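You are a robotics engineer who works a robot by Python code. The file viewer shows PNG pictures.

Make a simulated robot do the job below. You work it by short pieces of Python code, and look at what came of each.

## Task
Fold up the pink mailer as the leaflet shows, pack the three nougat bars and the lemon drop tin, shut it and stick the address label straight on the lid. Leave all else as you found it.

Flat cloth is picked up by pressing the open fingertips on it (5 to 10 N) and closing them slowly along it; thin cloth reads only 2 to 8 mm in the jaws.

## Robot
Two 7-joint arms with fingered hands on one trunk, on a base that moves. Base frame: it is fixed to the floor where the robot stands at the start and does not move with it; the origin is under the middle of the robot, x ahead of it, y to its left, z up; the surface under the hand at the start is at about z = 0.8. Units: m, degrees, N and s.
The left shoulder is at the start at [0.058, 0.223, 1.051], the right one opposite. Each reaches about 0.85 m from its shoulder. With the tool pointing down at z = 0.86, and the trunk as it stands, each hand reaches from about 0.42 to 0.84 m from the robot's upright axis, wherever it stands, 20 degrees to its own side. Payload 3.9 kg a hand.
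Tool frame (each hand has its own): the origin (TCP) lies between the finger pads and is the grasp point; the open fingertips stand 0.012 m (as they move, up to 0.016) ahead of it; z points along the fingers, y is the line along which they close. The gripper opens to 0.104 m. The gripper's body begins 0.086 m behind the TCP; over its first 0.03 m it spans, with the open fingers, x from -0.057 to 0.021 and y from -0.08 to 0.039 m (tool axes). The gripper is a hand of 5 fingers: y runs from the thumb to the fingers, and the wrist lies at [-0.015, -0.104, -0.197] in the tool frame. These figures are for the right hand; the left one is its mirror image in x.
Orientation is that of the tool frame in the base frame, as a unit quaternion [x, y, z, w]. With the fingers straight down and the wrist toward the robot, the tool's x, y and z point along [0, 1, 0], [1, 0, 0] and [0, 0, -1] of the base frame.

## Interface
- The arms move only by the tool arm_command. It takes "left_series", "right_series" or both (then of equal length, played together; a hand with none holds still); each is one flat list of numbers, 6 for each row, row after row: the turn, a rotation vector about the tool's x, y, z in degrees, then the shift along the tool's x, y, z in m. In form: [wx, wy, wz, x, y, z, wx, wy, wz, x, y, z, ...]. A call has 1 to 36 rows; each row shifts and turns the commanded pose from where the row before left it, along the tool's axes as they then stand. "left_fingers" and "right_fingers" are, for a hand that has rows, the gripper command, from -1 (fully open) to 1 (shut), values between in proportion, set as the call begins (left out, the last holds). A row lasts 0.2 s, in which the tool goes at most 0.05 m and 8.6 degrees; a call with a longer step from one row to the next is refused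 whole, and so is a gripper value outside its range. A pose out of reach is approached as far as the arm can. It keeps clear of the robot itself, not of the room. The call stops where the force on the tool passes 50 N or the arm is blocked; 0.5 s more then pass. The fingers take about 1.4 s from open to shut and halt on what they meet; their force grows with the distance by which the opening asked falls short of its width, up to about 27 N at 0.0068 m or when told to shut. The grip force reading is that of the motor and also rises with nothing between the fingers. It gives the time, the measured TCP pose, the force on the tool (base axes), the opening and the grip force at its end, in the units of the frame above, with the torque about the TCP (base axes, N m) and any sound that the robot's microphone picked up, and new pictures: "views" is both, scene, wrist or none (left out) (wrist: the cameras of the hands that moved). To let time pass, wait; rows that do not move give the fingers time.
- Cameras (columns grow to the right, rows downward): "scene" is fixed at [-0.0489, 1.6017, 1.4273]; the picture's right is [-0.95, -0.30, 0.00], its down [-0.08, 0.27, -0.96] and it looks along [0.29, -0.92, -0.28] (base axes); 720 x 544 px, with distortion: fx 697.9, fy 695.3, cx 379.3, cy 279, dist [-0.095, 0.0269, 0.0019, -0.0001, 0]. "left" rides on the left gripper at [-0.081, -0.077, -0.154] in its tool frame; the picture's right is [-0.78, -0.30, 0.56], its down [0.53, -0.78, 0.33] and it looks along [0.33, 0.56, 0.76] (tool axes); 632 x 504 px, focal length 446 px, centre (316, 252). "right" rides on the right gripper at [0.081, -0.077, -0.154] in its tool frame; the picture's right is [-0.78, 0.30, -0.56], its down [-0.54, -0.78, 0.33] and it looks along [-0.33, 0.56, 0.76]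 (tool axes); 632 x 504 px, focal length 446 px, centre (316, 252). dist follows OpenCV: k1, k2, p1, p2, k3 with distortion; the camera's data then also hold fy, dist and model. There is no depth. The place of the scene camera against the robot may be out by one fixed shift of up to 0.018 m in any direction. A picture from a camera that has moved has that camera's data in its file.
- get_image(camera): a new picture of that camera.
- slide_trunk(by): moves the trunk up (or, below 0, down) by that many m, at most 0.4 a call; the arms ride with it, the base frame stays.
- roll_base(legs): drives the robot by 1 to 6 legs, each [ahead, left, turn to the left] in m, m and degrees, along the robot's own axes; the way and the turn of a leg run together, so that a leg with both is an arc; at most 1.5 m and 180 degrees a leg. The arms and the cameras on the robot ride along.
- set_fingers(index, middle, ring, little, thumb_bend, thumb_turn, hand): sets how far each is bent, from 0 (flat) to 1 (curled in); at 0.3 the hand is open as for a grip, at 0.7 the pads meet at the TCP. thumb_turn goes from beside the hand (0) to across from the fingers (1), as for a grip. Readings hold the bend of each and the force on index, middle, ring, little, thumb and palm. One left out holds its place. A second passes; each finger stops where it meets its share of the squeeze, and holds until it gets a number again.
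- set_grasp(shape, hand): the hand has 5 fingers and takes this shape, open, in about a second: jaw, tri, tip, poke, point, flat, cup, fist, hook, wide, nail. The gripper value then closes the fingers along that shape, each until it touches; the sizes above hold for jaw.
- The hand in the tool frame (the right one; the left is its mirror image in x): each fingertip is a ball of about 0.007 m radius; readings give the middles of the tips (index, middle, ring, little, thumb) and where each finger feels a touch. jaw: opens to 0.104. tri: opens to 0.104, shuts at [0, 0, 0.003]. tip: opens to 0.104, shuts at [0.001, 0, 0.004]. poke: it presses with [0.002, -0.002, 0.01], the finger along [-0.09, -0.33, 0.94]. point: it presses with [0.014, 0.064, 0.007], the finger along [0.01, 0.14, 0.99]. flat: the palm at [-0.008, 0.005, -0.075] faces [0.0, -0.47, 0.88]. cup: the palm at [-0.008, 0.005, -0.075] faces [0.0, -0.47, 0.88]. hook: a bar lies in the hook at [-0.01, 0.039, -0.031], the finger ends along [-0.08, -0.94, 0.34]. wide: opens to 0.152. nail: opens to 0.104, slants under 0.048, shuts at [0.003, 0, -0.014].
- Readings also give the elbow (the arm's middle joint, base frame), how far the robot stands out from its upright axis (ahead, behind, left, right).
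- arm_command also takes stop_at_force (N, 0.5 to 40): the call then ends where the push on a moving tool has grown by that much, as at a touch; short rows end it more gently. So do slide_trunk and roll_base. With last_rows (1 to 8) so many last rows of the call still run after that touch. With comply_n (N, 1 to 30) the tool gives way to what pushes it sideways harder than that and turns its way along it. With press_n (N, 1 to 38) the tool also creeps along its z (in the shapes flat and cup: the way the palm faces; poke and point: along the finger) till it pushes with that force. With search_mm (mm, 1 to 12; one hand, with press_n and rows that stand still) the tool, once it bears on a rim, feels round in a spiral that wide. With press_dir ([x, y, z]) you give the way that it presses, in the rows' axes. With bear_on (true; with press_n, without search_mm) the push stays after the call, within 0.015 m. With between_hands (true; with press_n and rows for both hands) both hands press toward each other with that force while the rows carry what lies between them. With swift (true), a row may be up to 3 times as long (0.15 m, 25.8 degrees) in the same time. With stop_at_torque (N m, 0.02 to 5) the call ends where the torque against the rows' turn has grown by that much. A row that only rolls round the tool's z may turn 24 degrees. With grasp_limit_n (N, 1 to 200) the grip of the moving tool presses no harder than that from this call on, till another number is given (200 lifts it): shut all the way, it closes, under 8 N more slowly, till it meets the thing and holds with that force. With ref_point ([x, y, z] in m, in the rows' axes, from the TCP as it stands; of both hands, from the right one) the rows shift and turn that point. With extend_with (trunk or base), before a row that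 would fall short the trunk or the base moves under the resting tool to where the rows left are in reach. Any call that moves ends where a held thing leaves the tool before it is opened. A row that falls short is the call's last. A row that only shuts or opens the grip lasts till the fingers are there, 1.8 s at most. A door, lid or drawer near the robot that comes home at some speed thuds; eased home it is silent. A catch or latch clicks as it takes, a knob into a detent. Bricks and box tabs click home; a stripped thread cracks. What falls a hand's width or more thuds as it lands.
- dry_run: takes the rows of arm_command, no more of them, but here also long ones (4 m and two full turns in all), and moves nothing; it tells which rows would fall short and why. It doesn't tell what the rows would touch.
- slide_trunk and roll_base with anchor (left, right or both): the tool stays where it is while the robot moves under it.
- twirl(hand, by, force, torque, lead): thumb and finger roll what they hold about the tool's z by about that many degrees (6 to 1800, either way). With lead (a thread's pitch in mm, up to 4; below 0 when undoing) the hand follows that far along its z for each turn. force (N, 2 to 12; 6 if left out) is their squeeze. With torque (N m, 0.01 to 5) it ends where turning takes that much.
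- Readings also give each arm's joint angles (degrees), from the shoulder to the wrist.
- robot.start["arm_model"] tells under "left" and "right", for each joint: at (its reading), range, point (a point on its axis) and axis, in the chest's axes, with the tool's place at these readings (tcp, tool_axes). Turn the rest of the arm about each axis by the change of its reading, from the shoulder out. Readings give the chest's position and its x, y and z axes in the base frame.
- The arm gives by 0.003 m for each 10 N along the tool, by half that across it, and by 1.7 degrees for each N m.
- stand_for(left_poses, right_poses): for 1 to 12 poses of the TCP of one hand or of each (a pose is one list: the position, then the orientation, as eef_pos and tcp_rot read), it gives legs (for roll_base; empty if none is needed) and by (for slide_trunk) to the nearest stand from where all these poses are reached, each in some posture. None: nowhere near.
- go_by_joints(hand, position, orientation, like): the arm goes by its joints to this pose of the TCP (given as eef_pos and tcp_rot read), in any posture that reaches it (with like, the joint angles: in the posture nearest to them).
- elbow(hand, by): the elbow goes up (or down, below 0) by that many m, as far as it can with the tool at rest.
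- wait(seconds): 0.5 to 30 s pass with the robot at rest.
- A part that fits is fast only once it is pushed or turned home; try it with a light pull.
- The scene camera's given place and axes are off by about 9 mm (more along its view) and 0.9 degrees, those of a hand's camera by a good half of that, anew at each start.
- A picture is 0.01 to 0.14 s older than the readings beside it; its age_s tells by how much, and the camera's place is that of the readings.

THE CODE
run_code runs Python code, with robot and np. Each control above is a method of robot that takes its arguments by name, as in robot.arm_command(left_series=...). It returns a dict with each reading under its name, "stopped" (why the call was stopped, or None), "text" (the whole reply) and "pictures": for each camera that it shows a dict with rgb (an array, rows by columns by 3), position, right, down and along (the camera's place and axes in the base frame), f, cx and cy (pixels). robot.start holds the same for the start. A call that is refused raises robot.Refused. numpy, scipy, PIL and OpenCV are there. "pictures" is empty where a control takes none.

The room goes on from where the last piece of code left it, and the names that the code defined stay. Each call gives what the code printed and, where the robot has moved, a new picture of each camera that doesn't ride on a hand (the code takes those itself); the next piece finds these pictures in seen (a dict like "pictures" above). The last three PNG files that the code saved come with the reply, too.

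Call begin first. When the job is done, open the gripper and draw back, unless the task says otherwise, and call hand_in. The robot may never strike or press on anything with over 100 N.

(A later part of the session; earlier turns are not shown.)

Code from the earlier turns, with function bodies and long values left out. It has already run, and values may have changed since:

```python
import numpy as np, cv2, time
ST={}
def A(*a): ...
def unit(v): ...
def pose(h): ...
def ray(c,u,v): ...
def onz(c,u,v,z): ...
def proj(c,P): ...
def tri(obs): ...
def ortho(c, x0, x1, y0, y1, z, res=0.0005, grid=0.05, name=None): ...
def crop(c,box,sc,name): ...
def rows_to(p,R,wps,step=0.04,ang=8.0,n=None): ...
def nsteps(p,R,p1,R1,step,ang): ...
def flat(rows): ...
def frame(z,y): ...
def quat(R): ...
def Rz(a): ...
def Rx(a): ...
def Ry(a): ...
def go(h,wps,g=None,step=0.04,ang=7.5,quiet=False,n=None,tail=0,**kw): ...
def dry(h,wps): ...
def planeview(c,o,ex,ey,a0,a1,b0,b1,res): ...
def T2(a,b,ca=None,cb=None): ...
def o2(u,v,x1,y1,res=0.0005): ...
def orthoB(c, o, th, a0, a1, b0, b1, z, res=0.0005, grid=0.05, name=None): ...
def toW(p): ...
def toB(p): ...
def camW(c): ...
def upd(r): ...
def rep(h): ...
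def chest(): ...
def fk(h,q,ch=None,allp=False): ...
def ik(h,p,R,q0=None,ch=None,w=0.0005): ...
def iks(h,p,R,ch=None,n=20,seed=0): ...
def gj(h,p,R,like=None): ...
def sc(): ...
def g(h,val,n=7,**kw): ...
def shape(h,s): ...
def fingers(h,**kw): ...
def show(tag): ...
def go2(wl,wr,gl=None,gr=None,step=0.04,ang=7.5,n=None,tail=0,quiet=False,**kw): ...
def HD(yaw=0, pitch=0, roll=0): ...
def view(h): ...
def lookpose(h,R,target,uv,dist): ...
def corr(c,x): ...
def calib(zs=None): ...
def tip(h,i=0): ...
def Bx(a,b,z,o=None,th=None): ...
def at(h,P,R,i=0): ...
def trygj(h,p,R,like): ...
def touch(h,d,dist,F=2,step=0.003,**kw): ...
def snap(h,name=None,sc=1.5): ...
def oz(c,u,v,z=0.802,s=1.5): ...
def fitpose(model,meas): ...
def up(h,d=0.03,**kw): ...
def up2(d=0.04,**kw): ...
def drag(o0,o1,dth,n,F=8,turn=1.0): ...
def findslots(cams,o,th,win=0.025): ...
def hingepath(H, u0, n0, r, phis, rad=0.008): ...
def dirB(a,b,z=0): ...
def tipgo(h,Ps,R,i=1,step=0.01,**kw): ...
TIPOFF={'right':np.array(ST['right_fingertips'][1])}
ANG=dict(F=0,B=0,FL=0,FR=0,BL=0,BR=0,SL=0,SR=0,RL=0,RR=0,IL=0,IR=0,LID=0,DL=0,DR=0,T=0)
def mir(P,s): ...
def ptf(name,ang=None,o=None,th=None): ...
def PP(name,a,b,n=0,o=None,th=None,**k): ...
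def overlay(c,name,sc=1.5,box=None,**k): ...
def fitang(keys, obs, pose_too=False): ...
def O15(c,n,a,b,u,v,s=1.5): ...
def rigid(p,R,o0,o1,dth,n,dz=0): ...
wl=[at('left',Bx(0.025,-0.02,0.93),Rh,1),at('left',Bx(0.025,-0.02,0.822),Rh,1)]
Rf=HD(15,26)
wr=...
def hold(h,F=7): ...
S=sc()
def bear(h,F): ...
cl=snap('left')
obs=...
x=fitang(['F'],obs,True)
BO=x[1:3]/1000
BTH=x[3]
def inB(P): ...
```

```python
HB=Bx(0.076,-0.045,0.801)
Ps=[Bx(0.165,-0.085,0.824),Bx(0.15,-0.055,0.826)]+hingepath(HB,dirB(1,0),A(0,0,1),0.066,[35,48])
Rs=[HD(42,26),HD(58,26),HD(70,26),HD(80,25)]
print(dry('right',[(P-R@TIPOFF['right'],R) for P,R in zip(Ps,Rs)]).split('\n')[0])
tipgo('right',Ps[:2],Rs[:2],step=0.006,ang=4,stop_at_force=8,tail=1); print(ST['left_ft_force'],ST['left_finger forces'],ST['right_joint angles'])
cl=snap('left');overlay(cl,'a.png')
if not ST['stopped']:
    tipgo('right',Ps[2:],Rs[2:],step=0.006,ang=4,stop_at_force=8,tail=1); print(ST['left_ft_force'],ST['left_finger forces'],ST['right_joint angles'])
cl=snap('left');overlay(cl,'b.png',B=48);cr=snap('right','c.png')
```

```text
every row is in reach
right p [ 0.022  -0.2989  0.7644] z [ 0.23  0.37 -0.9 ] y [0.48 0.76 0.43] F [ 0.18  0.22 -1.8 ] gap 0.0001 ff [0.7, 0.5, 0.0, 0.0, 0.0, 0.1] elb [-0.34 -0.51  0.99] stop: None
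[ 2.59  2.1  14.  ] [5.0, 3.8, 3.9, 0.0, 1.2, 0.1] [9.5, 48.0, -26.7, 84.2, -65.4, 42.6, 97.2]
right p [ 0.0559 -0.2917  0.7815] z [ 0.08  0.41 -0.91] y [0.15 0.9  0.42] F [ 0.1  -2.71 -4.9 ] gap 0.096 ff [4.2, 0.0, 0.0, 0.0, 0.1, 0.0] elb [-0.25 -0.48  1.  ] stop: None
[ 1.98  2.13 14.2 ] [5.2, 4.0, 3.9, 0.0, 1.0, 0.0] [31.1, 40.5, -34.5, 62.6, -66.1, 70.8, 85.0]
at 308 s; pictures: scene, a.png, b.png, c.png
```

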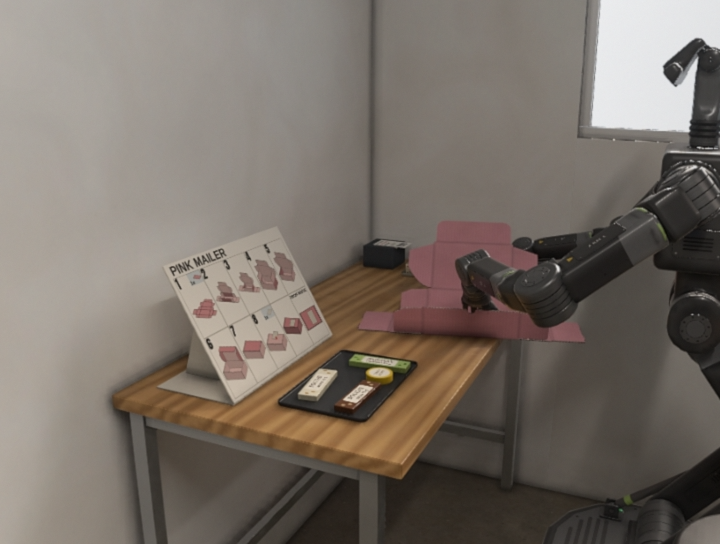

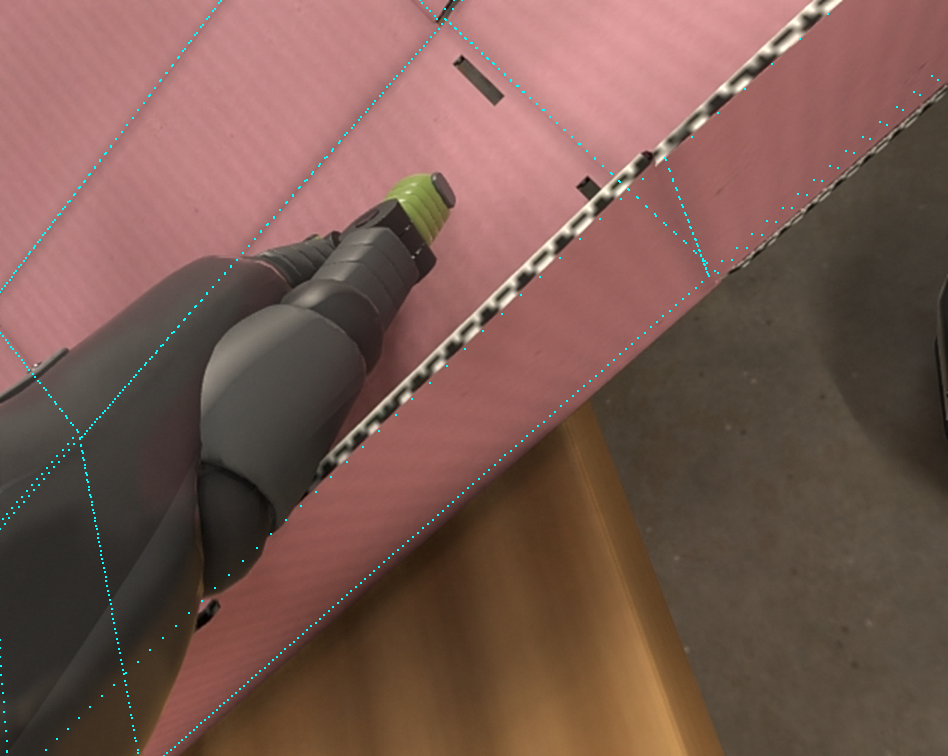

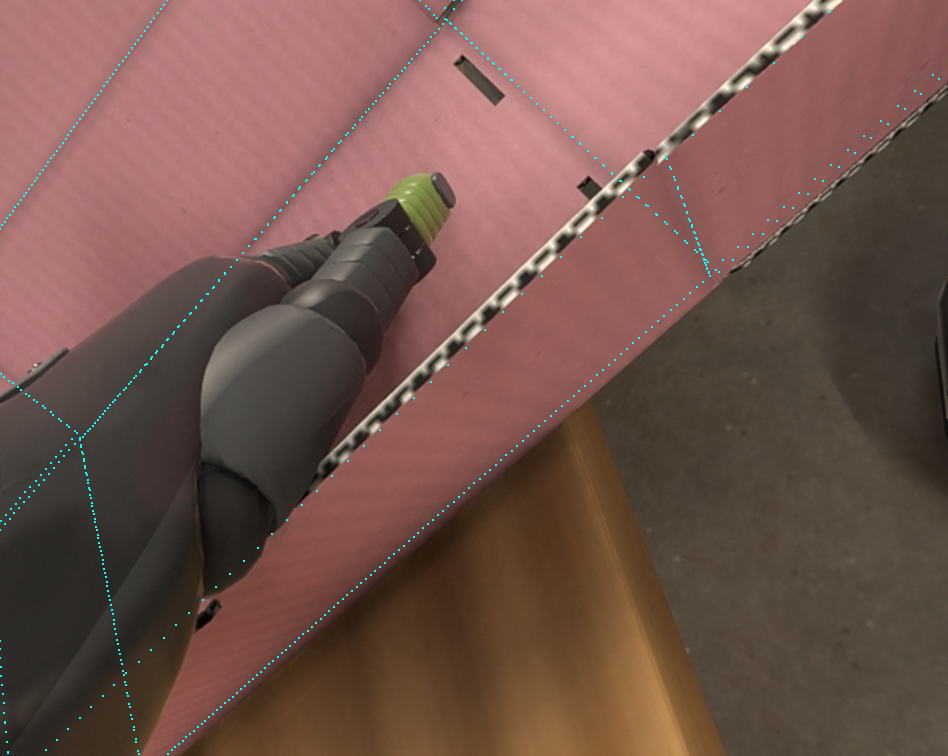

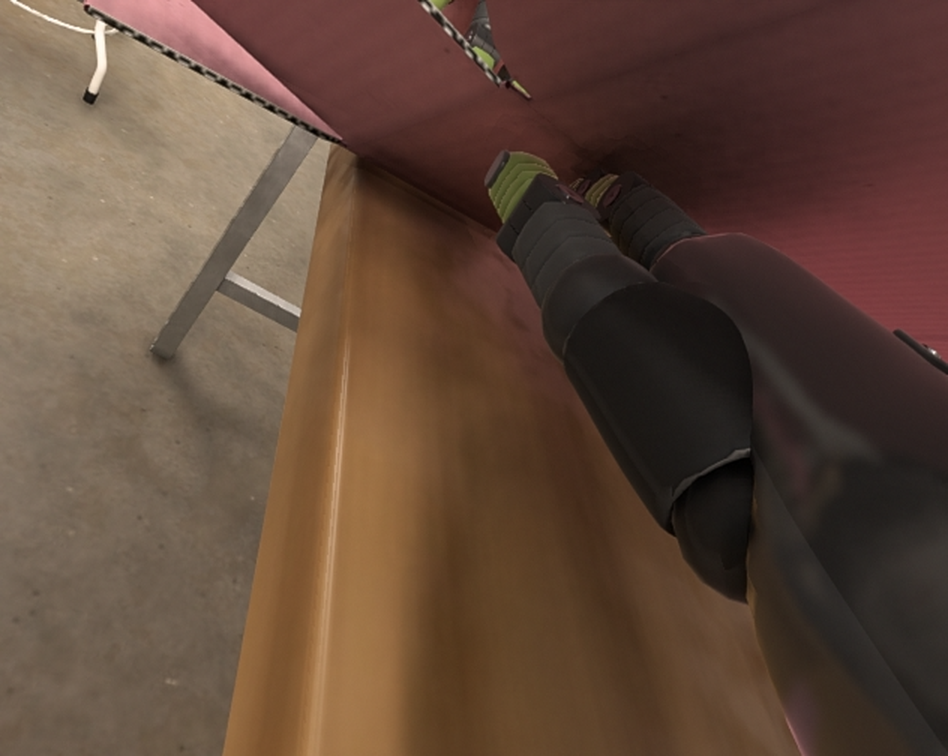

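```python
Rf=HD(80,25)
tipgo('right',hingepath(HB,dirB(1,0),A(0,0,1),0.066,[60,75,90,105]),Rf,step=0.008,stop_at_force=8,tail=2); print(ST['left_ft_force'],ST['left_finger forces'],ST['right_joint angles'])
print([inB(tip('right',i)) for i in range(2)])
ANG['B']=105
cl=snap('left');overlay(cl,'a.png');cr=snap('right');overlay(cr,'b.png')
```

```text
right p [ 0.0381 -0.2333  0.8073] z [ 0.07  0.43 -0.9 ] y [0.16 0.89 0.43] F [ 0.43 -2.07  0.4 ] gap 0.0 ff [2.9, 0.6, 0.0, 0.1, 0.0, 0.0] elb [-0.27 -0.48  0.99] stop: None
[ 1.4   2.77 13.7 ] [5.2, 3.9, 3.9, 0.0, 0.9, 0.1] [27.6, 42.0, -36.1, 77.7, -67.8, 62.5, 95.9]
[array([ 0.0657, -0.0699,  0.0743]), array([ 0.0688, -0.0451,  0.0745])]
at 312 s; pictures: scene, a.png, b.png
```

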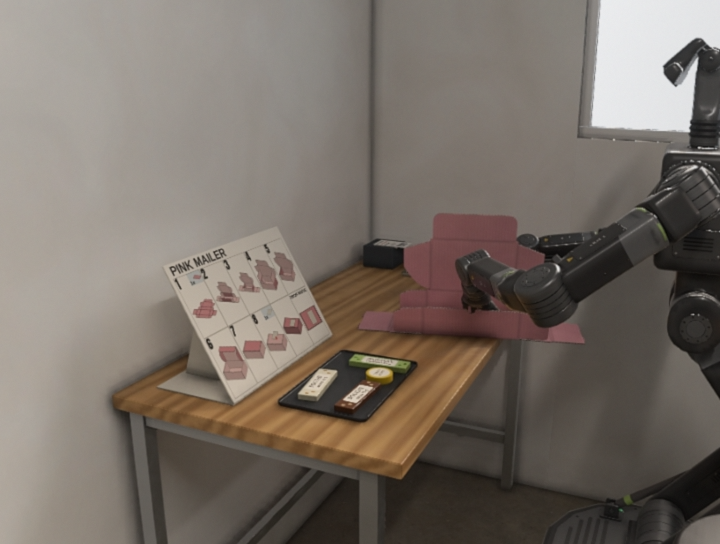

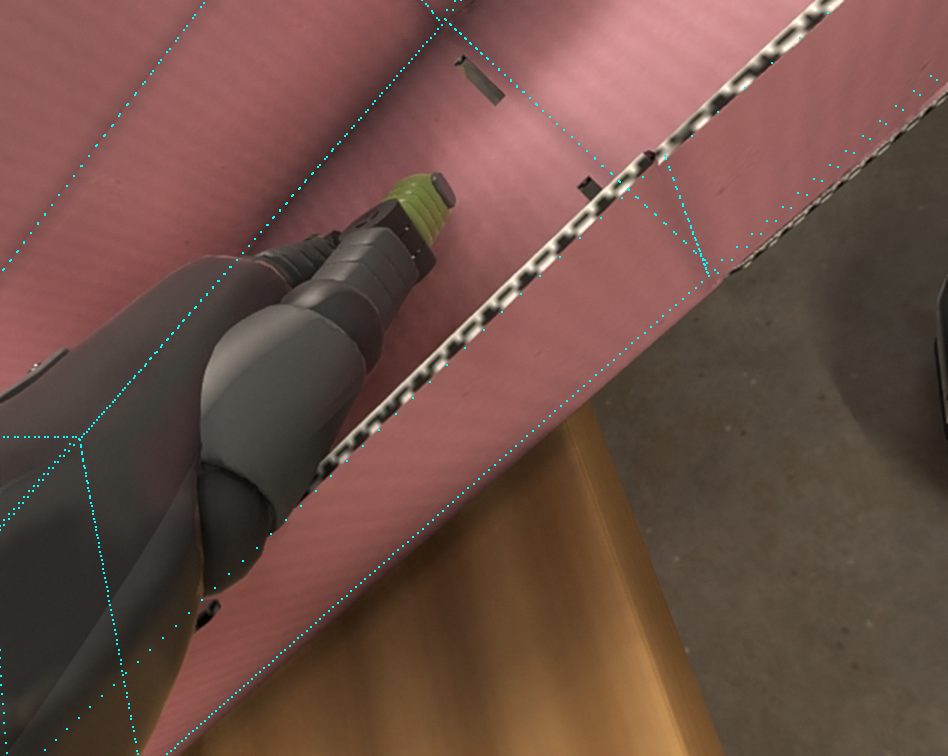

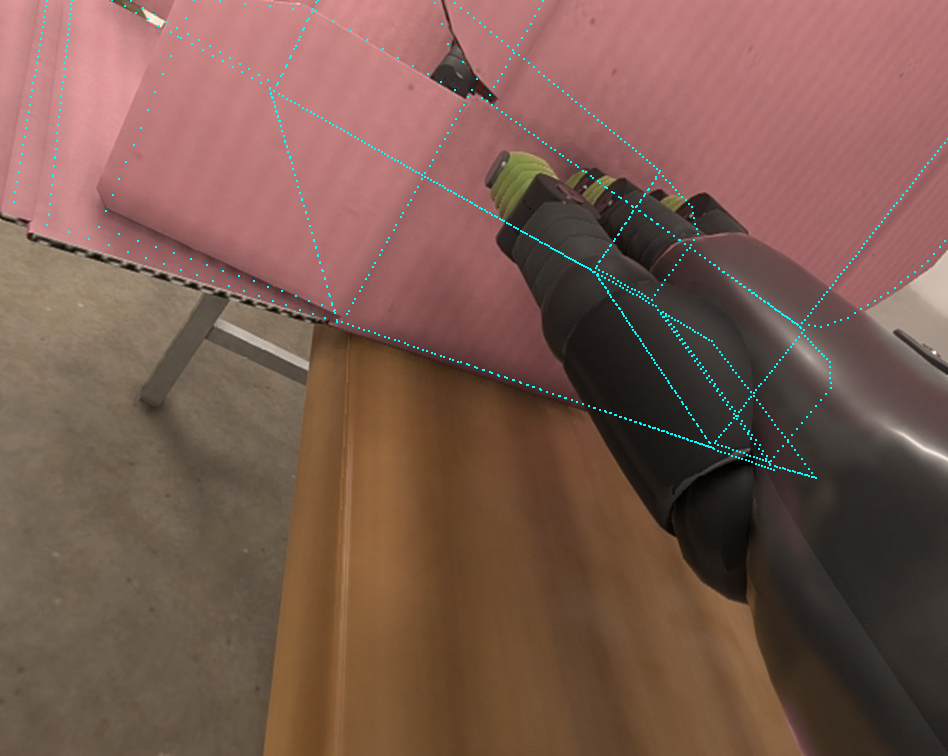

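```python
tipgo('right',hingepath(HB,dirB(1,0),A(0,0,1),0.060,[115,125,134]),Rf,step=0.006,stop_at_force=8,tail=4); print(ST['left_ft_force'],ST['left_finger forces'])
print([inB(tip('right',i)) for i in range(2)])
cr=snap('right');overlay(cr,'a.png',B=132)
tipgo('right',hingepath(HB,dirB(1,0),A(0,0,1),0.062,[120,105,90,75,60]),Rf,step=0.008,tail=3)
cr2=snap('right');overlay(cr2,'b.png',B=90)
```

```text
right p [ 0.0302 -0.208   0.7888] z [ 0.07  0.43 -0.9 ] y [0.16 0.89 0.43] F [ 0.64 -3.05  3.4 ] gap 0.0961 ff [3.3, 1.5, 0.0, 0.0, 0.0, 0.1] elb [-0.27 -0.48  0.98] stop: None
[ 1.76  2.31 14.4 ] [5.2, 3.7, 3.9, 0.0, 0.9, 0.0]
[array([ 0.0414, -0.072 ,  0.0507]), array([ 0.0403, -0.045 ,  0.0519])]
right p [ 0.0506 -0.2775  0.7886] z [ 0.07  0.4  -0.91] y [0.16 0.9  0.41] F [ 0.15 -0.49  0.  ] gap 0.0961 ff [0.0, 0.0, 0.1, 0.0, 0.0, 0.0] elb [-0.26 -0.49  1.  ] stop: None
at 319 s; pictures: scene, a.png, b.png
```

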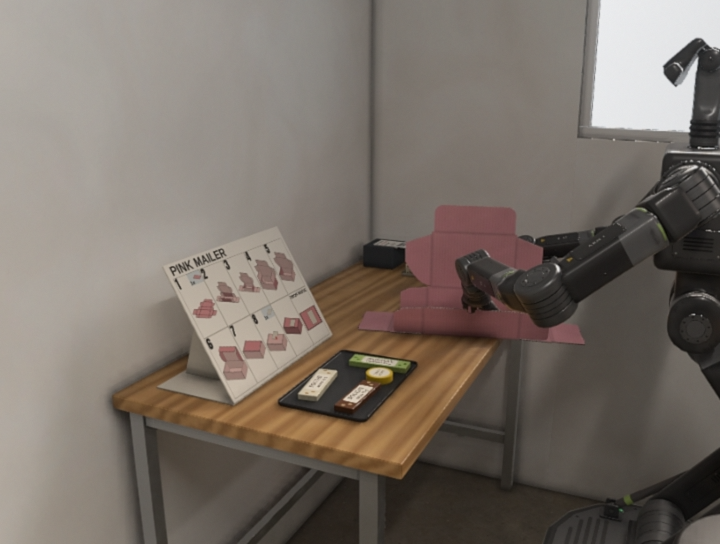

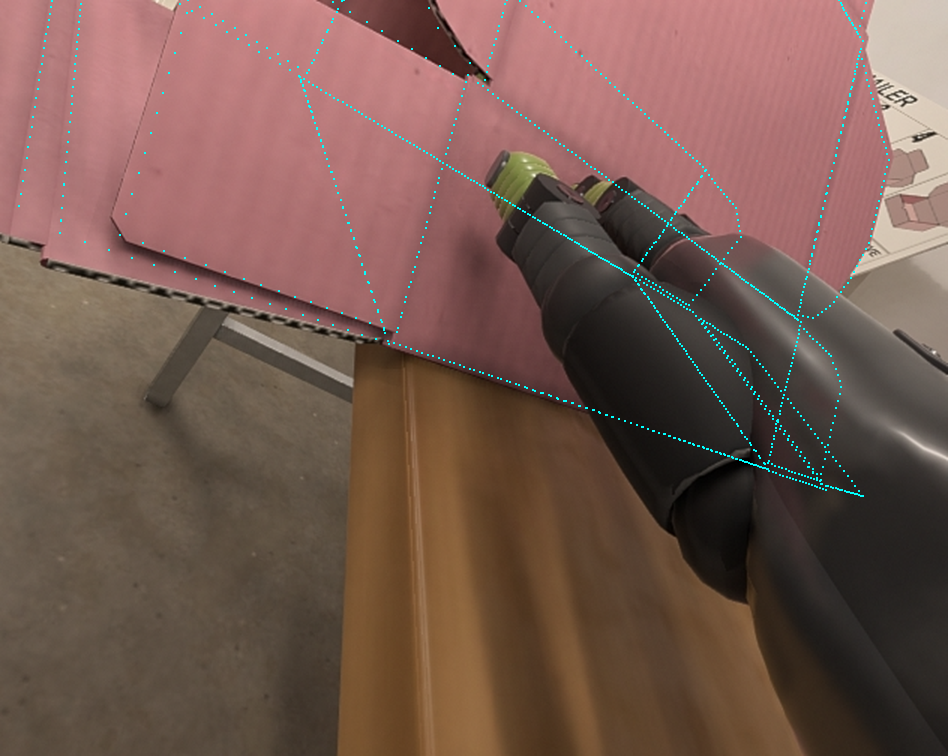

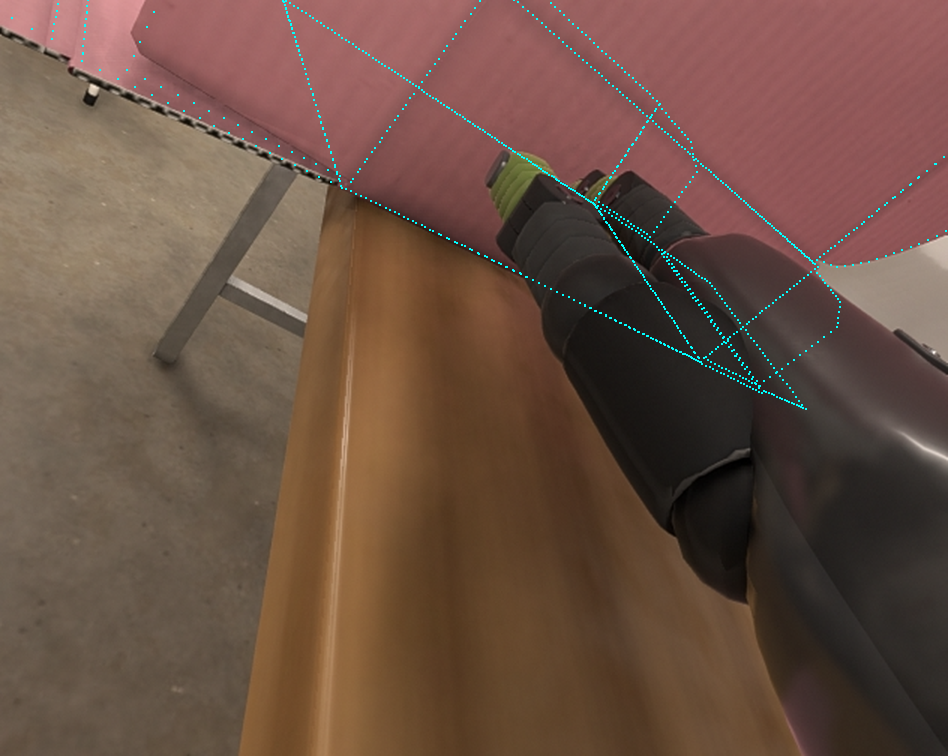

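```python
p,R=pose('right')
wp=[(p+A(-0.01,-0.06,0.05),R),(A(-0.09,-0.32,0.97),HD(40,20))]
print(dry('right',wp).split('\n')[0])
go('right',wp,tail=1)
cr=snap('right'); ANG['B']=90; overlay(cr,'a.png')
```

```text
every row is in reach
right p [-0.0907 -0.321   0.9679] z [ 0.26  0.22 -0.94] y [0.72 0.61 0.34] F [ 0.65 -0.43 -0.4 ] gap 0.0961 ff [0.0, 0.0, 0.1, 0.0, 0.1, 0.0] elb [-0.41 -0.59  1.29] stop: None
at 322 s; pictures: scene, a.png
```

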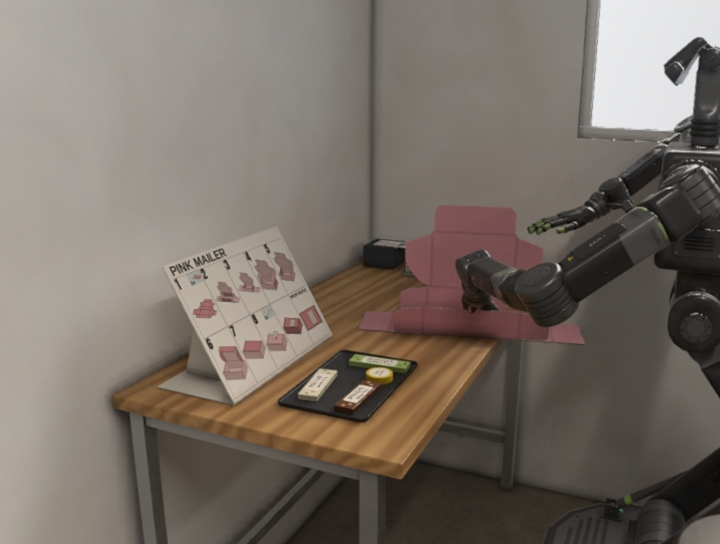

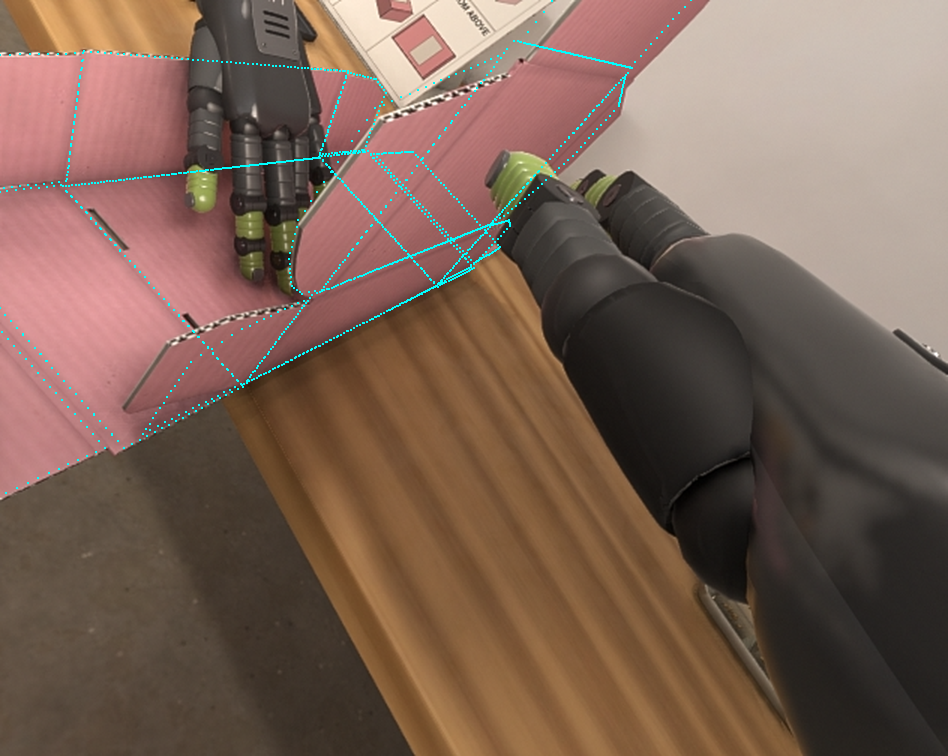

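```python
p,R=pose('left')
go('left',[(p+dirB(-0.02,0,0.05),R),(p+dirB(-0.08,0,0.16),R)],quiet=True)
ANG['BR']=15; ANG['F']=85
ca=snap('right'); overlay(ca,'a.png',sc=2.5,box=(0,0,480,340))
upd(robot.wait(seconds=20))
cb_=snap('right'); overlay(cb_,'b.png',sc=2.5,box=(0,0,480,340))
```

```text
at 343 s; pictures: scene, a.png, b.png
```

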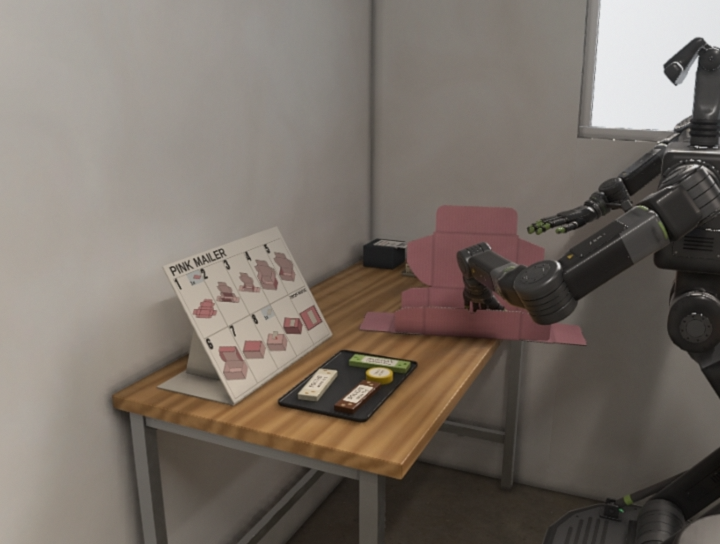

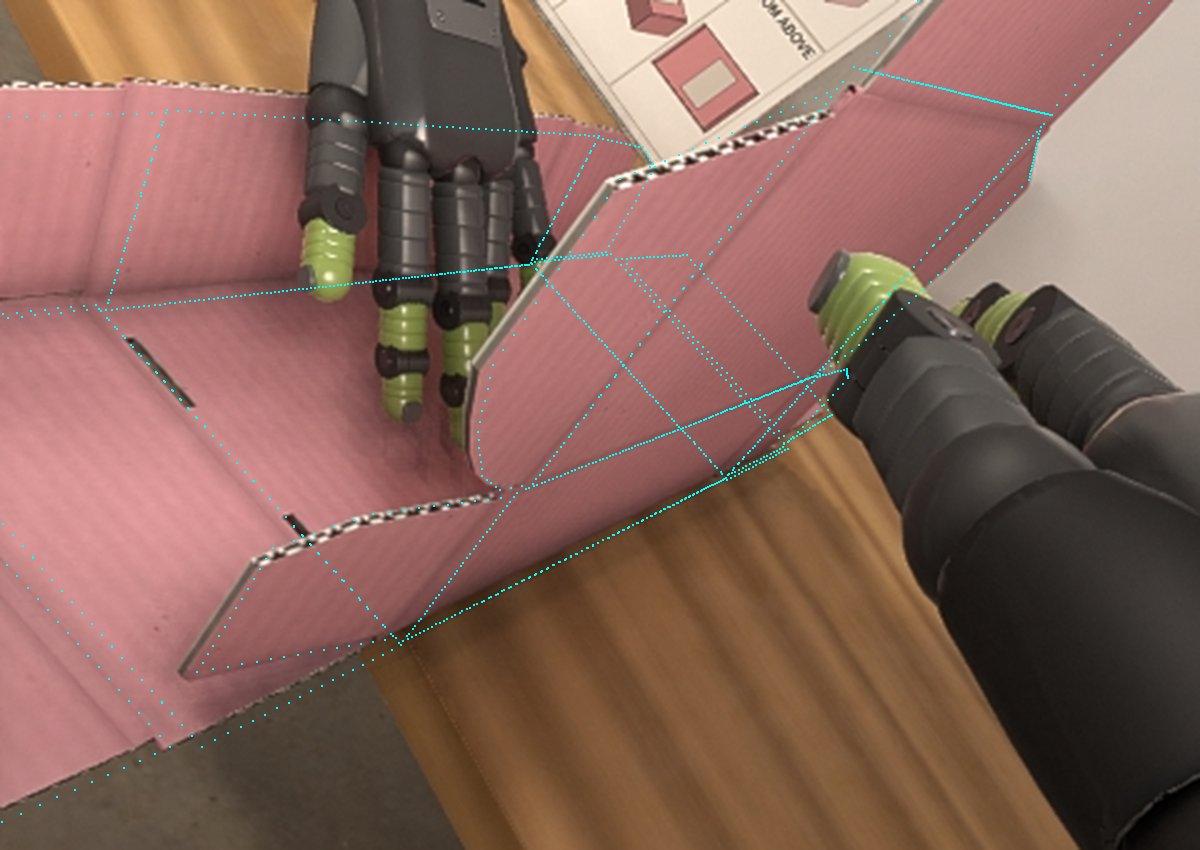

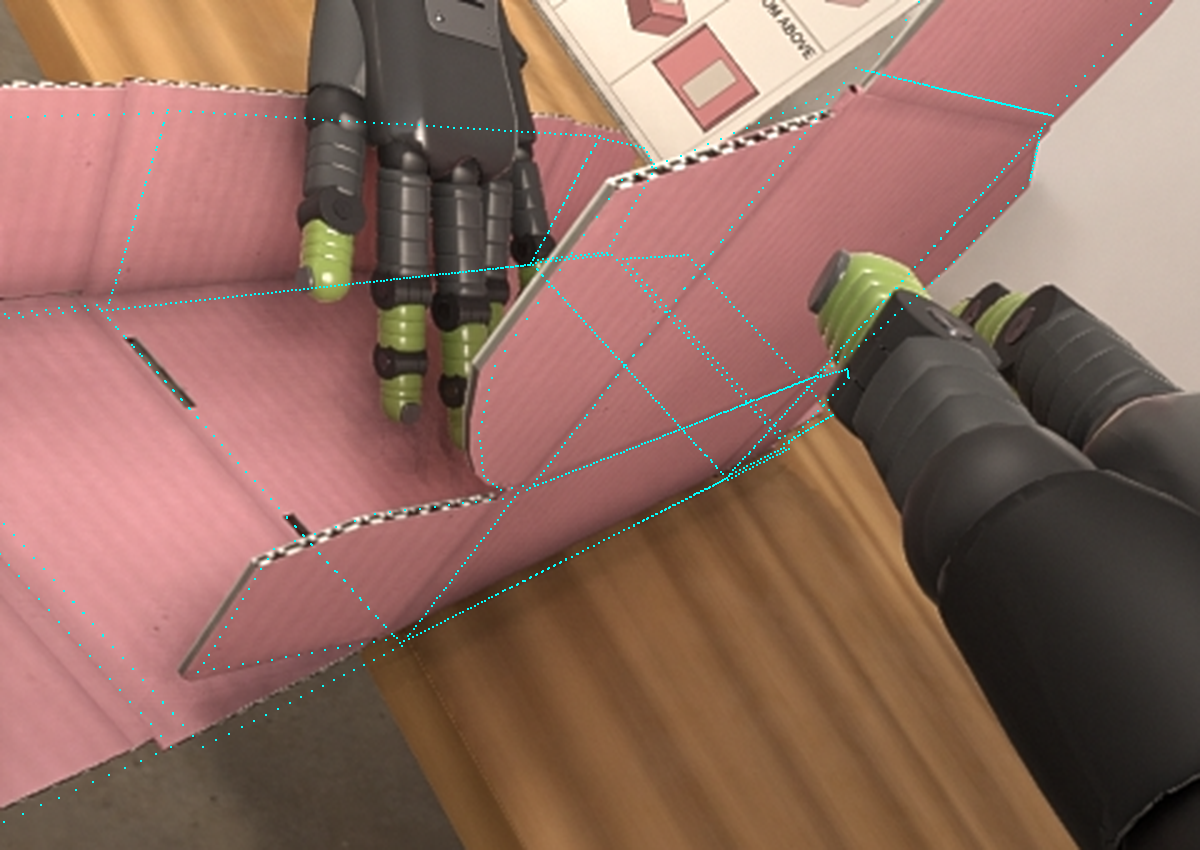

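```python
rep('left')
_go=go
def go(h,wps,g=None,quiet=False,**kw):
    r=_go(h,wps,g=g,quiet=quiet,**kw)
    if quiet and r['stopped']: print('STOP',h,r['stopped'])
    return r
p,R=pose('left')
go('left',[(p+dirB(-0.02,0,0.05),R),(p+dirB(-0.08,0,0.16),R)])
ca=snap('right'); overlay(ca,'a.png',sc=2.5,box=(0,0,480,340))
```

```text
left p [0.0327 0.0026 0.8136] z [-0.   0.1 -1. ] y [ 0.12 -0.99 -0.1 ] F [ 0.41  0.85 -0.2 ] gap 0.04 ff [0.1, 0.0, 0.0, 0.0, 0.0, 0.0] elb [-0.17  0.32  1.03] stop: None
left p [0.0098 0.0817 0.9746] z [-0.   0.1 -1. ] y [ 0.12 -0.99 -0.1 ] F [-0.36 -0.34  0.4 ] gap 0.0399 ff [0.1, 0.1, 0.0, 0.0, 0.0, 0.0] elb [-0.18  0.39  1.11] stop: None
at 345 s; pictures: scene, a.png
```

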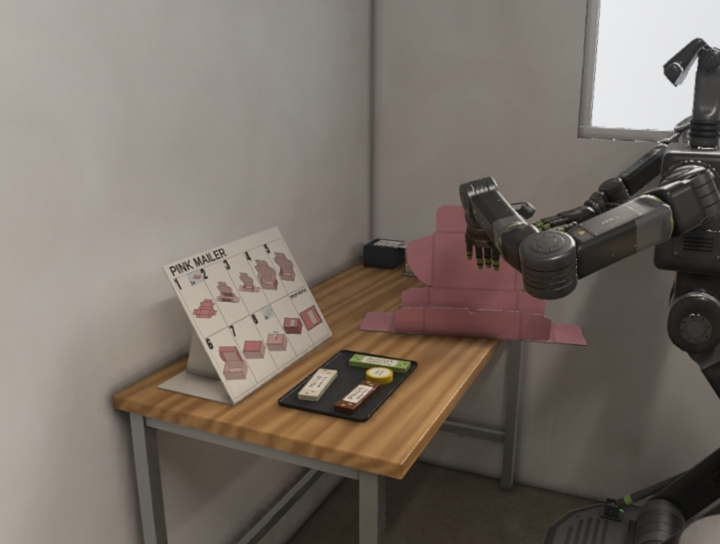

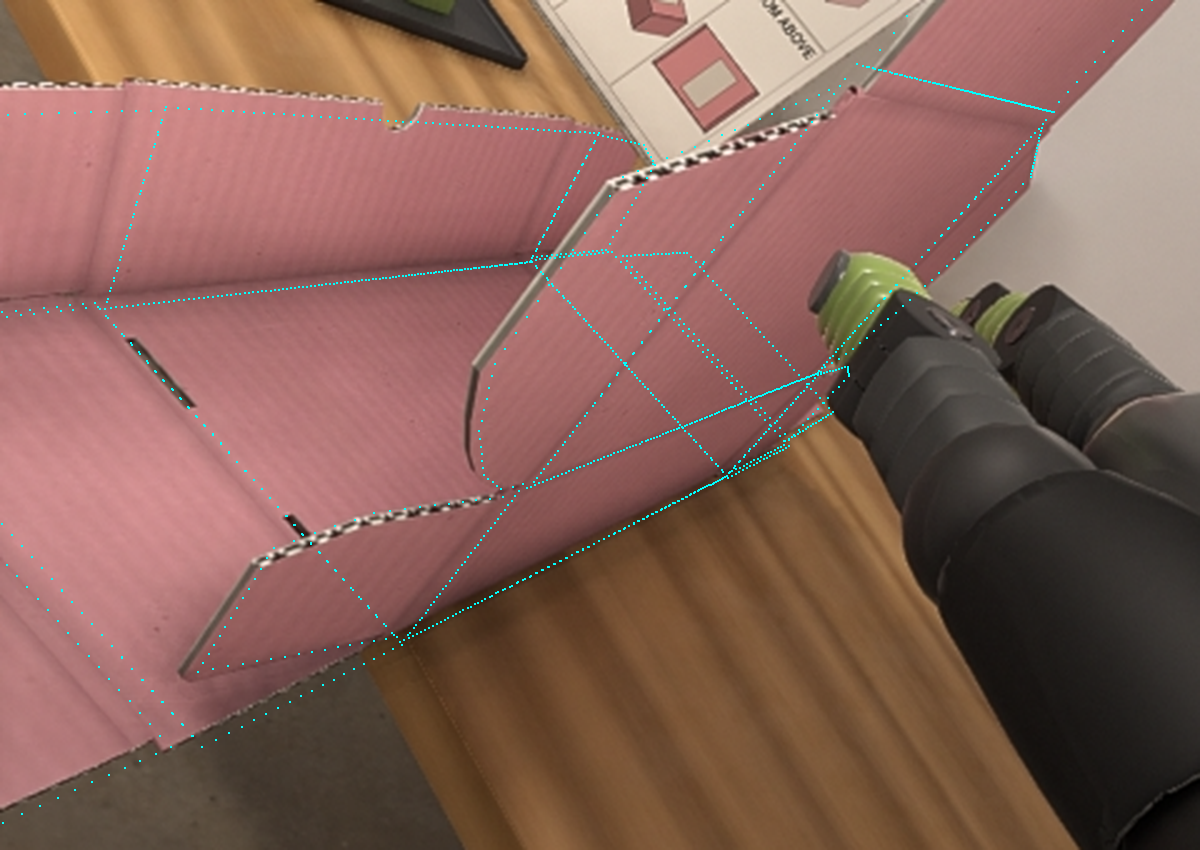

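```python
ANG['F']=75
cl=snap('left')
go('right',(A(-0.03,-0.42,1.0),HD(30,10)),quiet=True)
upd(robot.elbow(hand='right',by=-0.2)); rep('right'); print(ST['right_joint angles'])
shape('left','jaw')
go('left',(Bx(-0.17,0.03,1.0),HD(BTH,0)),quiet=True)
cl=snap('left');cr=snap('right'); 
r_=findslots([cl,cr,ca],BO,BTH)
if r_: BO,BTH=r_
overlay(cl,'a.png')
```

```text
right p [-0.0305 -0.4205  0.9998] z [ 0.15  0.08 -0.99] y [0.85 0.49 0.17] F [ 0.36 -0.56 -0.4 ] gap 0.0961 ff [0.0, 0.0, 0.0, 0.1, 0.0, 0.1] elb [-0.42 -0.6   1.23] stop: None
[65.7, 99.2, -74.3, 122.1, -83.8, 33.6, 169.2]
1 slots
at 352 s; pictures: scene, a.png
```

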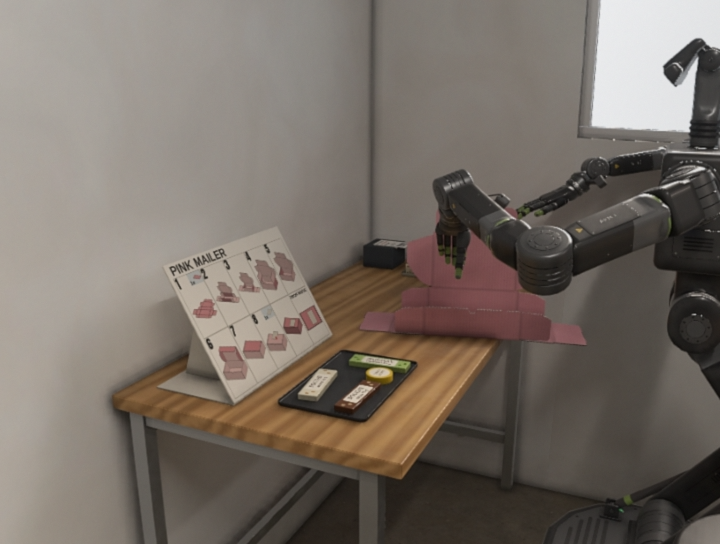

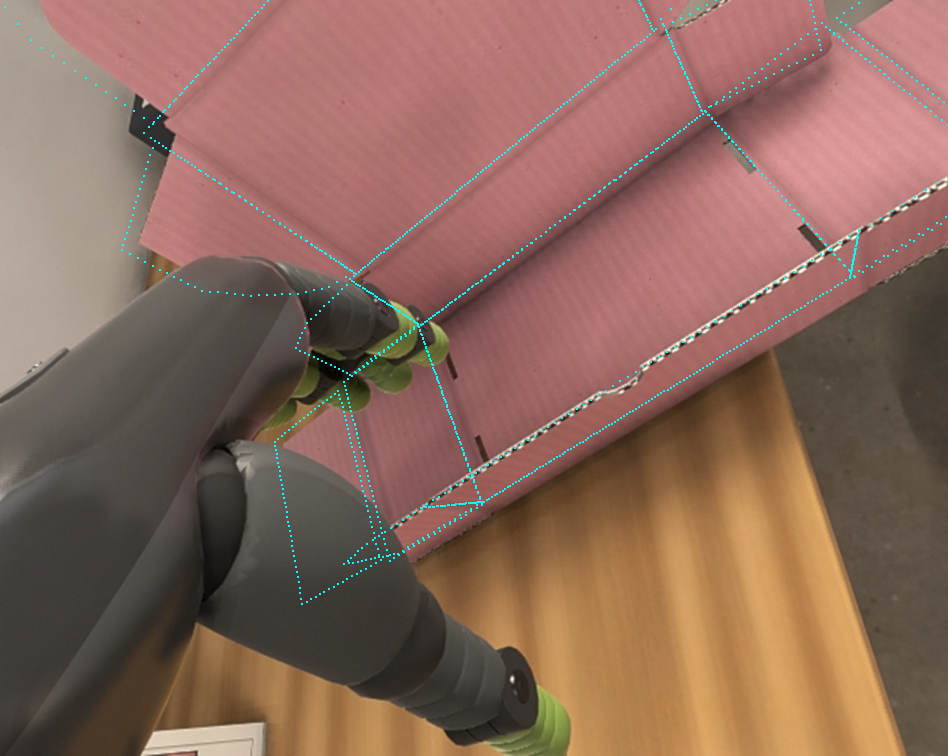

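```python
obs=[O15(cl,'base',.0402,-.115,739,157),O15(cl,'base',-.0245,-.115,803,228),O15(cl,'base',.0245,.115,455,376),O15(cl,'base',-.0245,.115,477,437),O15(cl,'F',-.153,.0125,598,395),O15(cl,'F',-.153,-.0125,640,372),O15(cl,'B',.155,-.114,661,33),O15(cl,'B',.155,.114,368,272),O15(cl,'LID',.306,.114,166,124),O15(cl,'BR',.079,-.191,832,50)]
x=fitang(['F','B','LID','BR'],obs,True); BO=x[4:6]/1000; BTH=x[6]
for k,v in zip(['F','B','LID','BR'],x): ANG[k]=v
overlay(cl,'a.png')
Rg=HD(BTH,-8); pg=PP('F',-0.128,0.035)
wp=[(pg+A(0,0,0.07),Rg),(pg,Rg)]
path=rigid(pg,Rg,BO,(0.055,-0.10),-BTH,6)
print(dry('left',wp+path).split('\n')[0])
go('left',wp[:1],g=0.0,tail=2,quiet=True)
go('left',wp[1:],step=0.02,stop_at_force=4)
g('left',1,8,grasp_limit_n=16); rep('left')
cl=snap('left'); overlay(cl,'b.png')
```

```text
{'F': np.float64(80.6), 'B': np.float64(87.2), 'LID': np.float64(0.8), 'BR': np.float64(10.6)} [ 81.6544 -65.5344 -74.5863] res [  1.3  -0.5  -0.7  -0.9  -1.1   1.9  -1.9  -0.2  -0.9   1.5   1.7  -2.    3.9  -2.8  -3.8   0.2 -10.1  -0.    3.2  -2.2]
every row is in reach
left p [0.0932 0.0244 0.8537] z [-0.04  0.13 -0.99] y [ 0.26 -0.95 -0.14] F [0.39 0.14 0.3 ] gap 0.0518 ff [0.1, 0.0, 0.0, 0.1, 0.0, 0.0] elb [-0.14  0.3   1.06] stop: None
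left p [0.0932 0.0243 0.8538] z [-0.04  0.13 -0.99] y [ 0.26 -0.95 -0.14] F [ 0.44 -0.35  0.8 ] gap 0.0 ff [8.3, 3.1, 2.7, 0.0, 13.9, 0.1] elb [-0.14  0.3   1.06] stop: None
at 360 s; pictures: scene, a.png, b.png
```

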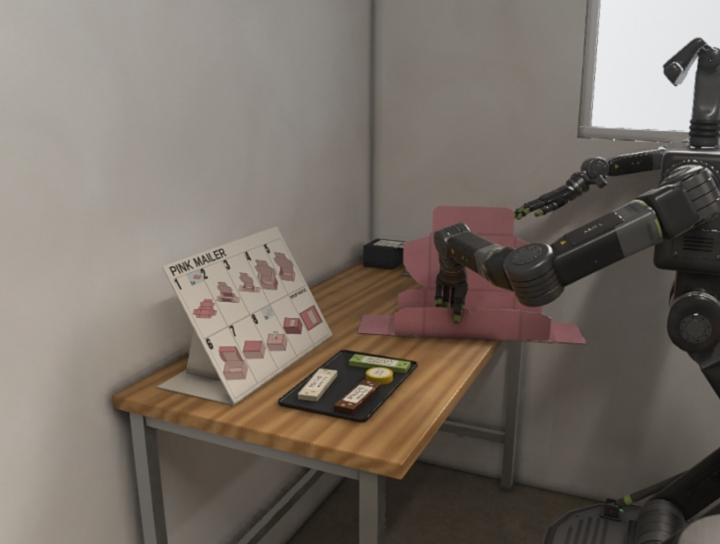

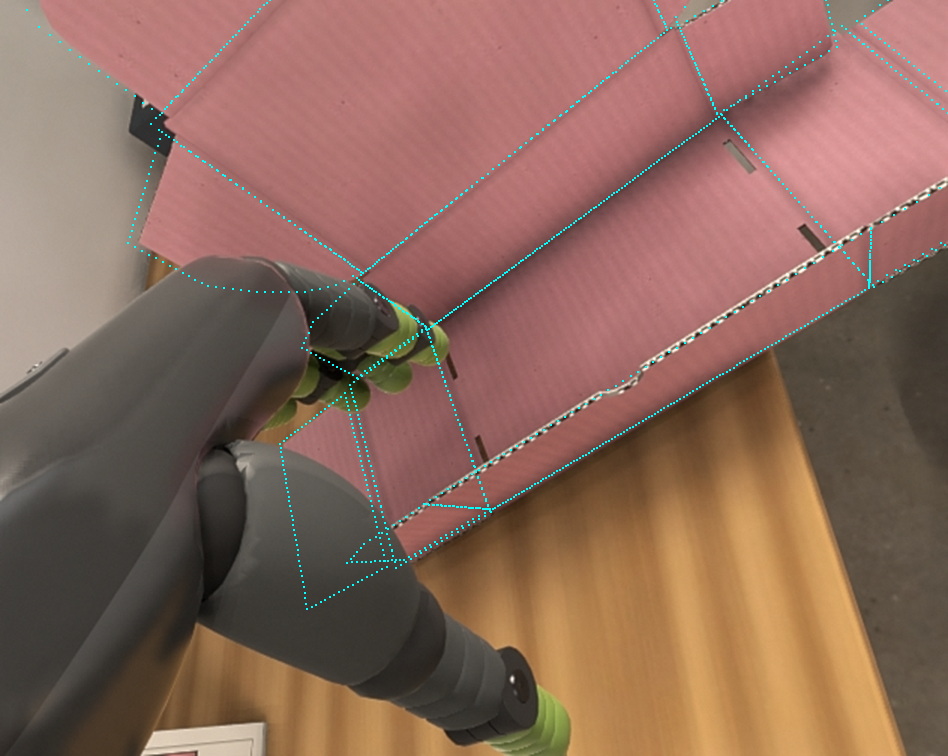

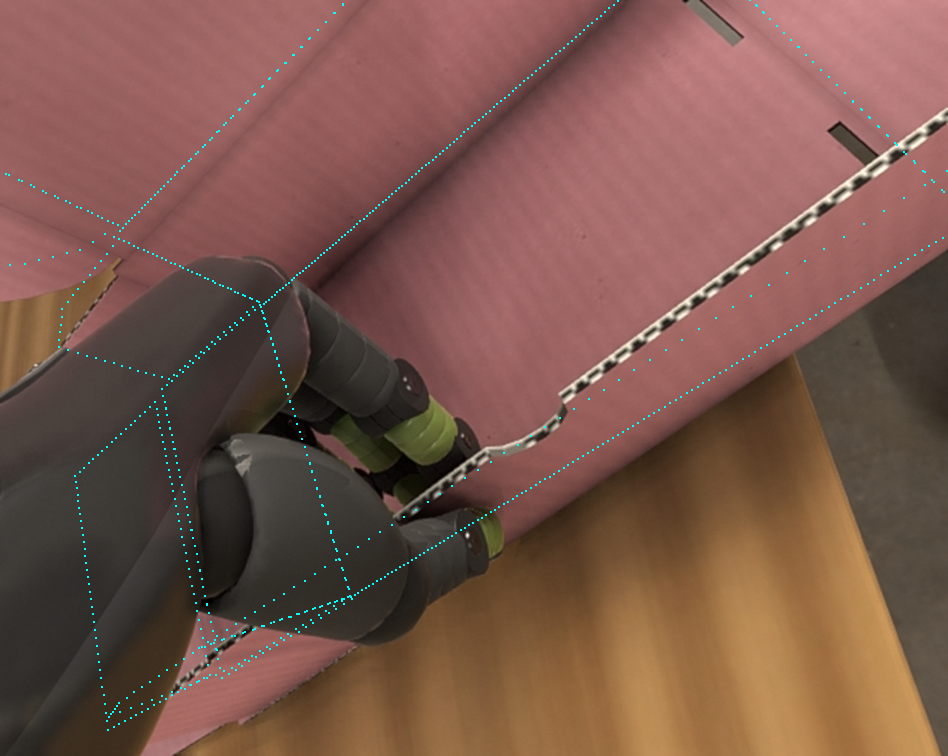

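```python
p,R=pose('left')
o=BO+dirB(-0.008,0)[:2]
path=rigid(p,R,o,(0.062,-0.105),72,12,dz=0.001)
go('left',path,step=0.01,ang=3,tail=2)
BO=A(0.062,-0.105);BTH=0
cl=snap('left'); overlay(cl,'a.png')
```

```text
left p [-0.0122 -0.066   0.8558] z [-0.14  0.01 -0.99] y [ 0.99 -0.05 -0.14] F [-0.39 -0.14 -0.2 ] gap 0.0 ff [7.9, 2.9, 2.4, 0.1, 13.2, 0.0] elb [-0.16  0.24  0.99] stop: None
at 367 s; pictures: scene, a.png
```

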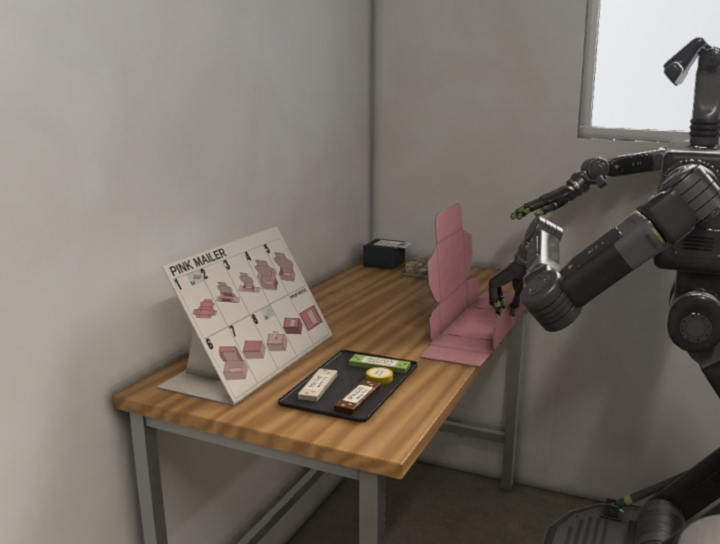

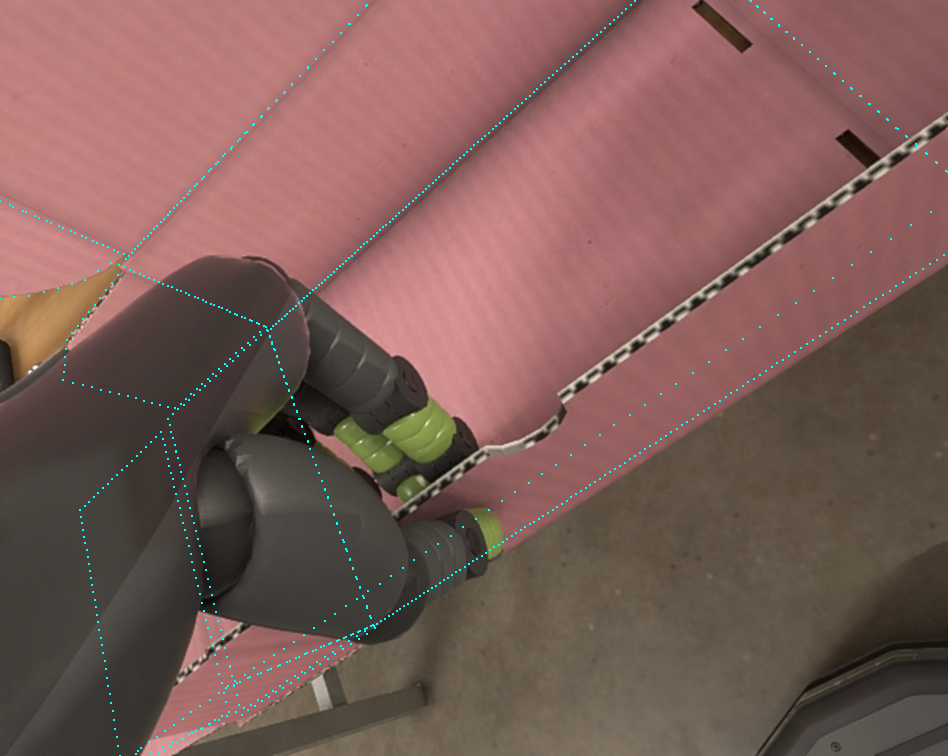

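```python
g('left',0.0,5)
up('left',0.10,quiet=True)
go('left',(A(-0.06,0.10,1.0),HD(-35,10)),quiet=True)
pr,Rr=A(-0.03,-0.38,1.02),HD(30,10)
qr=ik('right',pr,Rr,[40,35,-30,100,70,-70,10]); print(qr[:3])
trygj('right',pr,Rr,qr[0])
cl=snap('left');cr=snap('right')
r_=findslots([cl,cr],BO,BTH)
if r_: BO,BTH=r_
ANG['F']=87
overlay(cl,'a.png');overlay(cr,'b.png')
```

```text
(array([  4.5203,  47.6241,  21.9853, 126.8831,  70.7911, -85.7454,  -7.8261]), np.float64(6.87777007132533e-07), np.float64(0.00016442645008504753))
right p [-0.0292 -0.3793  1.0213] z [ 0.15  0.09 -0.98] y [0.85 0.49 0.18] F [0.2  0.02 0.5 ] gap 0.0961 ff [0.0, 0.1, 0.0, 0.1, 0.1, 0.0] elb [-0.39 -0.57  1.07] stop: None
[-5.8, 63.0, 20.9, 127.6, 76.4, -68.9, -1.8]
4 slots
fit [ 0.0622 -0.1001] -0.08 res 0.0014
at 378 s; pictures: scene, a.png, b.png
```

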